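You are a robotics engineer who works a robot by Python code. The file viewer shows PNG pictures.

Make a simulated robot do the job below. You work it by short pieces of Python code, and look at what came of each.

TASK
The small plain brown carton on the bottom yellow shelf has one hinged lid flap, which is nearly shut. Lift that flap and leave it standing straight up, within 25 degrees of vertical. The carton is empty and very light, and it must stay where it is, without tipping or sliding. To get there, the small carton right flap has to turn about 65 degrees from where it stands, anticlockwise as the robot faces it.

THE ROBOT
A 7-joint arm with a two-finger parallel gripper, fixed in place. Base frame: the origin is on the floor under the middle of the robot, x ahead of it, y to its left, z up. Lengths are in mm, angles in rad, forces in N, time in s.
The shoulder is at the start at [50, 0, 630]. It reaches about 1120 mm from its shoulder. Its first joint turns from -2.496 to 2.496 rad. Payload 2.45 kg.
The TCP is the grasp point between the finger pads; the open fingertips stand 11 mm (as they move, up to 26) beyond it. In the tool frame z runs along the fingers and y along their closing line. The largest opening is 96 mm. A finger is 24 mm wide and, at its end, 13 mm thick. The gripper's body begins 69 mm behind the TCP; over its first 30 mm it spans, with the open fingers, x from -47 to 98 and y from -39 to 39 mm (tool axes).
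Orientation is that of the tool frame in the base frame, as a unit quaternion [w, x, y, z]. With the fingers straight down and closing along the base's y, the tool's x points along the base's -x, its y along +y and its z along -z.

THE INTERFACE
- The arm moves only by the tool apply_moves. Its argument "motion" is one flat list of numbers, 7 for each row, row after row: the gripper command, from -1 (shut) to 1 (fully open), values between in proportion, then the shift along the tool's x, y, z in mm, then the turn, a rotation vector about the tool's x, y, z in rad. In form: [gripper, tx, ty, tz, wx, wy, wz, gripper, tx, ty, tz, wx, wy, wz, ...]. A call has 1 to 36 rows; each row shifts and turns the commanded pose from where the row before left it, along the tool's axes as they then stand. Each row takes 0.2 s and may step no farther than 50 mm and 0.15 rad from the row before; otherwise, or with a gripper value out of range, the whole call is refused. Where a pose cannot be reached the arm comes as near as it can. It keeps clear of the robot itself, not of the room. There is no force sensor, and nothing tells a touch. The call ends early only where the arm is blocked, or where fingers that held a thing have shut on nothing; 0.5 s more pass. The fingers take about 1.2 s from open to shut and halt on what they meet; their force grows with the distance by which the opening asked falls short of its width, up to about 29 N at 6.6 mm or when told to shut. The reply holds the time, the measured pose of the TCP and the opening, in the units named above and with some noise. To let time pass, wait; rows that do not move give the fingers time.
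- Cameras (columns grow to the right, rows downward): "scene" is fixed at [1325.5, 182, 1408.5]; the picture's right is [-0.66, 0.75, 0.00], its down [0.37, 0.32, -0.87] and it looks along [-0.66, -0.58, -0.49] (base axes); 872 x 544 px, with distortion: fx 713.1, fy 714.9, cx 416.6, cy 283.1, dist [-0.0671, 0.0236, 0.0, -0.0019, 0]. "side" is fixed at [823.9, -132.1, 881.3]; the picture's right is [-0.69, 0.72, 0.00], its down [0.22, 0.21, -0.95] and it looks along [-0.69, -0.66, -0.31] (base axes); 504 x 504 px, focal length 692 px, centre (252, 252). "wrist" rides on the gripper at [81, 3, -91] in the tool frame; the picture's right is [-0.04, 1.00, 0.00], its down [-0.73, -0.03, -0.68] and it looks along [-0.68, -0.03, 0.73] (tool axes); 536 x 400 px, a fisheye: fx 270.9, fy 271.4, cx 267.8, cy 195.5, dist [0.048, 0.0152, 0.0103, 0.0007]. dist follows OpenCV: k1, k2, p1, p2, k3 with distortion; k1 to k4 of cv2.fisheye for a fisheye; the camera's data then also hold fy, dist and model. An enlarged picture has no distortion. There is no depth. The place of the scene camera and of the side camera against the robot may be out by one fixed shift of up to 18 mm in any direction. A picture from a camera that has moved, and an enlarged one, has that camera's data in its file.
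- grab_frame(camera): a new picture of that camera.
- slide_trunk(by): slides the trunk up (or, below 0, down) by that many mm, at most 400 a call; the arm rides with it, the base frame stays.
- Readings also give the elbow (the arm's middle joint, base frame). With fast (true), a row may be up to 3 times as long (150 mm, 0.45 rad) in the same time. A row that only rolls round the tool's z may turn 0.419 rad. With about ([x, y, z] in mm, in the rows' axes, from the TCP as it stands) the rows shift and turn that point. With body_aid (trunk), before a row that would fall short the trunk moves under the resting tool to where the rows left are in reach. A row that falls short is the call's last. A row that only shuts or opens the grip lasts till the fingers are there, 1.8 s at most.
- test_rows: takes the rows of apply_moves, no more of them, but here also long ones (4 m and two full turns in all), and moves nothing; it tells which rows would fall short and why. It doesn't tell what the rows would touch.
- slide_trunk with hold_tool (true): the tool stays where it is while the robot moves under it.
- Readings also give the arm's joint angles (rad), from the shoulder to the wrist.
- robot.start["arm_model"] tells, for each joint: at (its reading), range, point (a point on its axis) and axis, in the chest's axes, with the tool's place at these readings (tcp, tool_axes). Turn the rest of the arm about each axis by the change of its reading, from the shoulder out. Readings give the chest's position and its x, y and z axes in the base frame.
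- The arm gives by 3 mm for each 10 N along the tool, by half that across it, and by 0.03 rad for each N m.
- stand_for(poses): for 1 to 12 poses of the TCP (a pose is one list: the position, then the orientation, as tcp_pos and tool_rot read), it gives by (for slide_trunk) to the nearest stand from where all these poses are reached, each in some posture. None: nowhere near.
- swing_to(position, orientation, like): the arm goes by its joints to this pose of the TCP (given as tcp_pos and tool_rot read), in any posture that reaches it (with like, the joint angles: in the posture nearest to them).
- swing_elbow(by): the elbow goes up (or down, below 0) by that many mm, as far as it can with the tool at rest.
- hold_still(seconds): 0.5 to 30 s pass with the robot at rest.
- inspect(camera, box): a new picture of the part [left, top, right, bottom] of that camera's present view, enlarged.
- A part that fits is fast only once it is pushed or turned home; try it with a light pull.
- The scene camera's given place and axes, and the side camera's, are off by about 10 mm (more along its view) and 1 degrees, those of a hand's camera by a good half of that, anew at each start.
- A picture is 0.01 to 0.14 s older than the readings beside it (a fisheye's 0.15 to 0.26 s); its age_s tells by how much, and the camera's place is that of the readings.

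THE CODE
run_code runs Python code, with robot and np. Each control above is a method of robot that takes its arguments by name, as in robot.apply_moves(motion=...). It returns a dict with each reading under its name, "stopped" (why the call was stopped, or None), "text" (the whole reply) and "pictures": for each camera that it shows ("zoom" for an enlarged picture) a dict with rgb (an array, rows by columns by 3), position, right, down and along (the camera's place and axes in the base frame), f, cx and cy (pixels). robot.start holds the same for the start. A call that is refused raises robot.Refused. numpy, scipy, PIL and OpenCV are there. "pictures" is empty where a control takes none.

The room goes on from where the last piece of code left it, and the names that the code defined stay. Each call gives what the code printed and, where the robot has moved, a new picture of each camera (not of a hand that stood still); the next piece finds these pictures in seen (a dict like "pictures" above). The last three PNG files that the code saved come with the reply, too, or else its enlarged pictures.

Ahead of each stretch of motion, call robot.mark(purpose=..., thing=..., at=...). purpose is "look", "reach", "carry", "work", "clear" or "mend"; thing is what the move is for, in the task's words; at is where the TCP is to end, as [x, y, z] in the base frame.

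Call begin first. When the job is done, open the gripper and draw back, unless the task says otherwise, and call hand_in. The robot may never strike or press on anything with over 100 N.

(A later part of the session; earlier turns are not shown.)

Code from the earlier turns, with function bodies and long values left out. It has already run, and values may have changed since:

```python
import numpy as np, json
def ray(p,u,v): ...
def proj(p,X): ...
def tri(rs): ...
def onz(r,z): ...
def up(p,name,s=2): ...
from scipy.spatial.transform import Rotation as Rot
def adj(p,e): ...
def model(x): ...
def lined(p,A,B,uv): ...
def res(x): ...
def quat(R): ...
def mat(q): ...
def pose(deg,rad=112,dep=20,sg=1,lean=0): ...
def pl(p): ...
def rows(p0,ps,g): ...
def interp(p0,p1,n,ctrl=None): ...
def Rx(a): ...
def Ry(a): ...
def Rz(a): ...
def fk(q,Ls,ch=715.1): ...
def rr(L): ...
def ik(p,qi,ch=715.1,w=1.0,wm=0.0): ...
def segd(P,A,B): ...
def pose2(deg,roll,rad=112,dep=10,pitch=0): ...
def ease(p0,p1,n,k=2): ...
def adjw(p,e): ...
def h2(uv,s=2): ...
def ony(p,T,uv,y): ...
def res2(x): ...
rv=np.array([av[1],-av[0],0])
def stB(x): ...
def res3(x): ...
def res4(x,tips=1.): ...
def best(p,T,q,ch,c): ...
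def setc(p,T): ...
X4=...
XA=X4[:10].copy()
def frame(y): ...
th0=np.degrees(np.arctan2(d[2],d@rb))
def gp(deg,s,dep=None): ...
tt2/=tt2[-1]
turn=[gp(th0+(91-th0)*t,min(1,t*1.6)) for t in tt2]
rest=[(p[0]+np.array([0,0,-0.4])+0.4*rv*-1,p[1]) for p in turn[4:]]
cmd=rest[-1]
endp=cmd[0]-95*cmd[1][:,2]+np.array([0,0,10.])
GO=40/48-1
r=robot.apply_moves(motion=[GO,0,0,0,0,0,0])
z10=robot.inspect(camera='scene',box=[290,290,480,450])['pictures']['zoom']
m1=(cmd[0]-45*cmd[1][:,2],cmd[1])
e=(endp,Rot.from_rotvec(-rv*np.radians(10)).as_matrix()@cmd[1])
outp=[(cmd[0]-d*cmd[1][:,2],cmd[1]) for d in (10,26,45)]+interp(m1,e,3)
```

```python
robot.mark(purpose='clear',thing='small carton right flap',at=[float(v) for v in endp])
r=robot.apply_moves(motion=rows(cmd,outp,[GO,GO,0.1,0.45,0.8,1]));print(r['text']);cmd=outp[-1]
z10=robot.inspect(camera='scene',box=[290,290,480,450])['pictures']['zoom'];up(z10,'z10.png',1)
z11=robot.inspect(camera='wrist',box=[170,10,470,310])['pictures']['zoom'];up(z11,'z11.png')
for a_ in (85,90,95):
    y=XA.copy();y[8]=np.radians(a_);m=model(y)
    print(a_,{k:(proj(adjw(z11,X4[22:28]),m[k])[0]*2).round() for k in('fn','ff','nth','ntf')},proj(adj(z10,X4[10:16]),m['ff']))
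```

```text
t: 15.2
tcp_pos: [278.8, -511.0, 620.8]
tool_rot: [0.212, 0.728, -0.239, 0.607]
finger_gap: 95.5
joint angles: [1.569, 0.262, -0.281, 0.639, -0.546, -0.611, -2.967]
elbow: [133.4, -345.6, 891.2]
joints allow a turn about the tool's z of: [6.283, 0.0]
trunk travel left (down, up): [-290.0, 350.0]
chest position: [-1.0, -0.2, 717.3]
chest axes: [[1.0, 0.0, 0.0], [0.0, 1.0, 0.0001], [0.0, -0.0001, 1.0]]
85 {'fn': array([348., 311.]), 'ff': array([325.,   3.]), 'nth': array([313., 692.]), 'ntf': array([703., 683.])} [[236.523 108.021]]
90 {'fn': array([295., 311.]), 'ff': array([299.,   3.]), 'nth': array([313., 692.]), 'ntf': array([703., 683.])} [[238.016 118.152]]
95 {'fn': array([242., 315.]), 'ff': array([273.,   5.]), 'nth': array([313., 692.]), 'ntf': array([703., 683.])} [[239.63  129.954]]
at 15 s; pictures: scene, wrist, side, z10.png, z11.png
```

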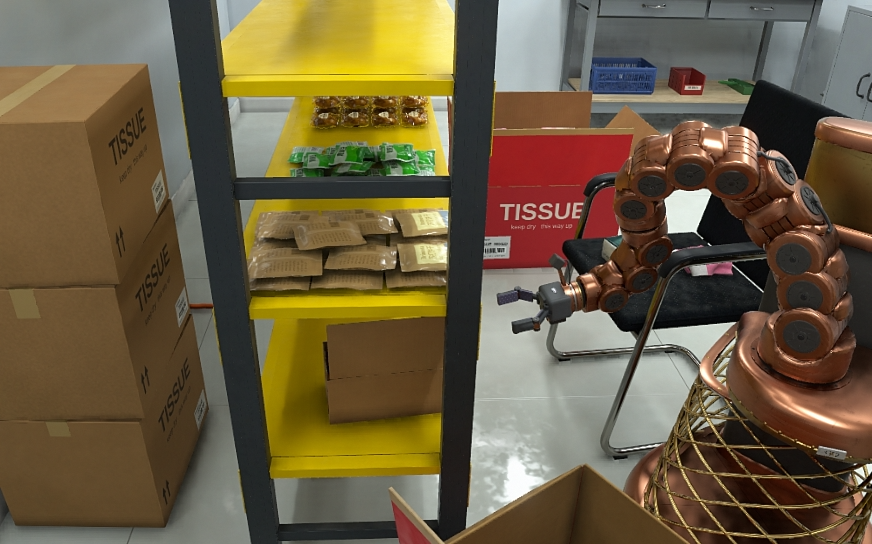

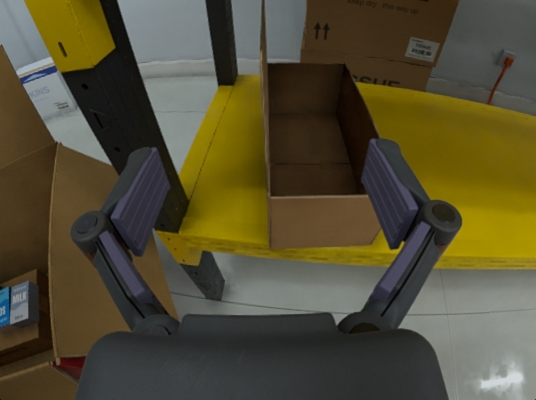

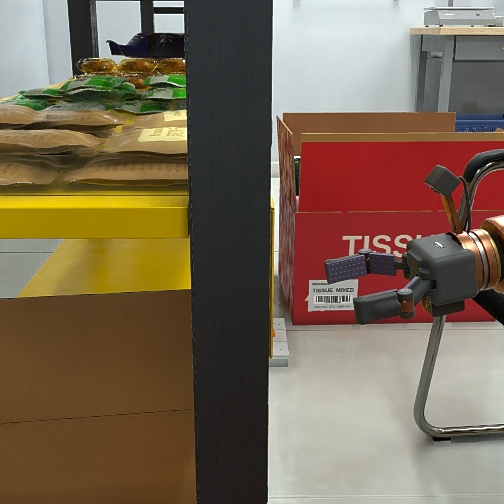

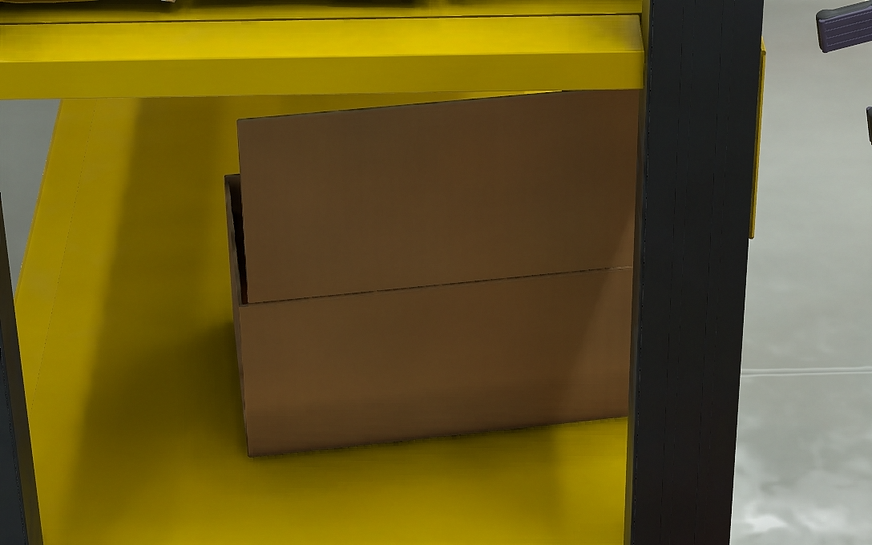

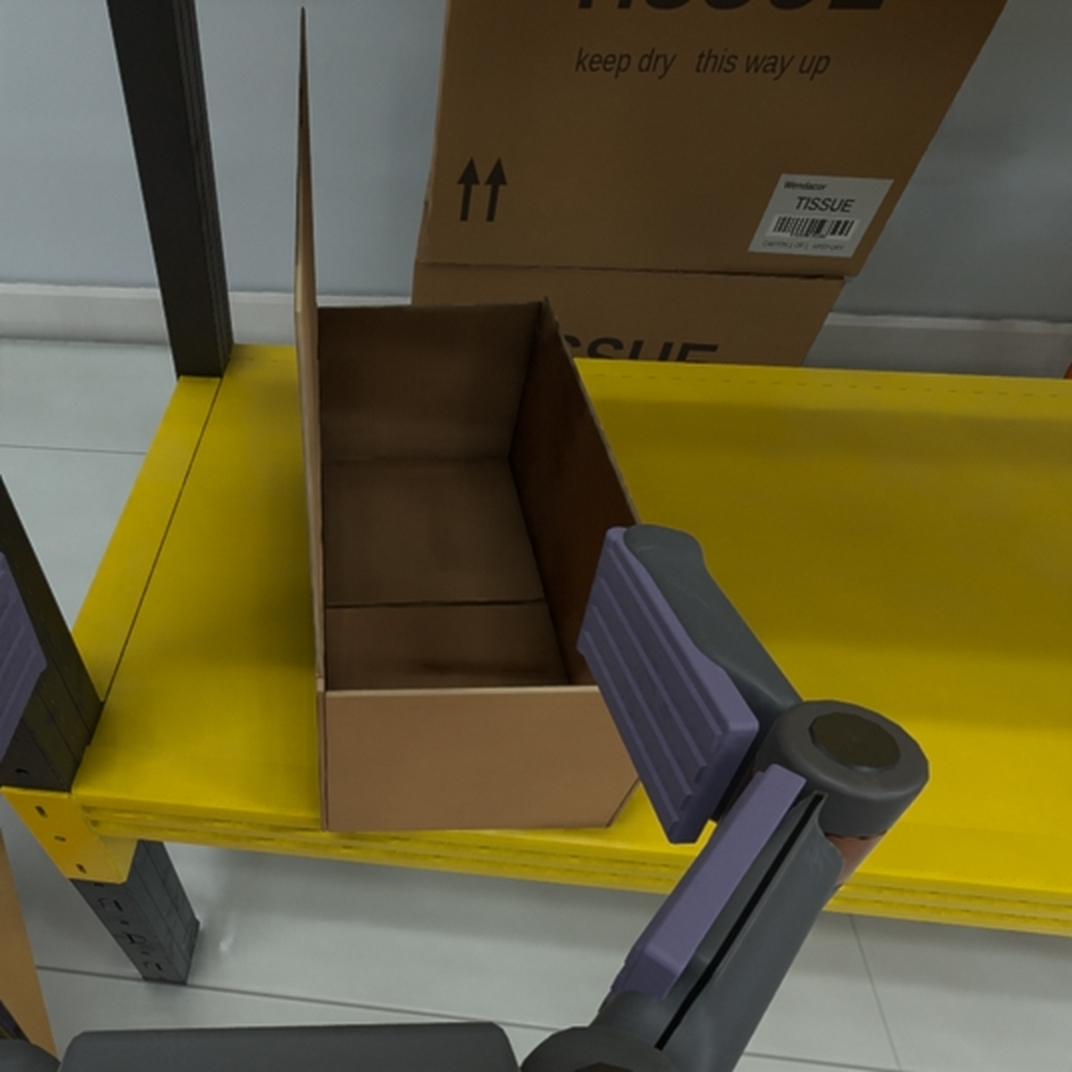

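Request:
hand_in()

```text
Handed in.
```

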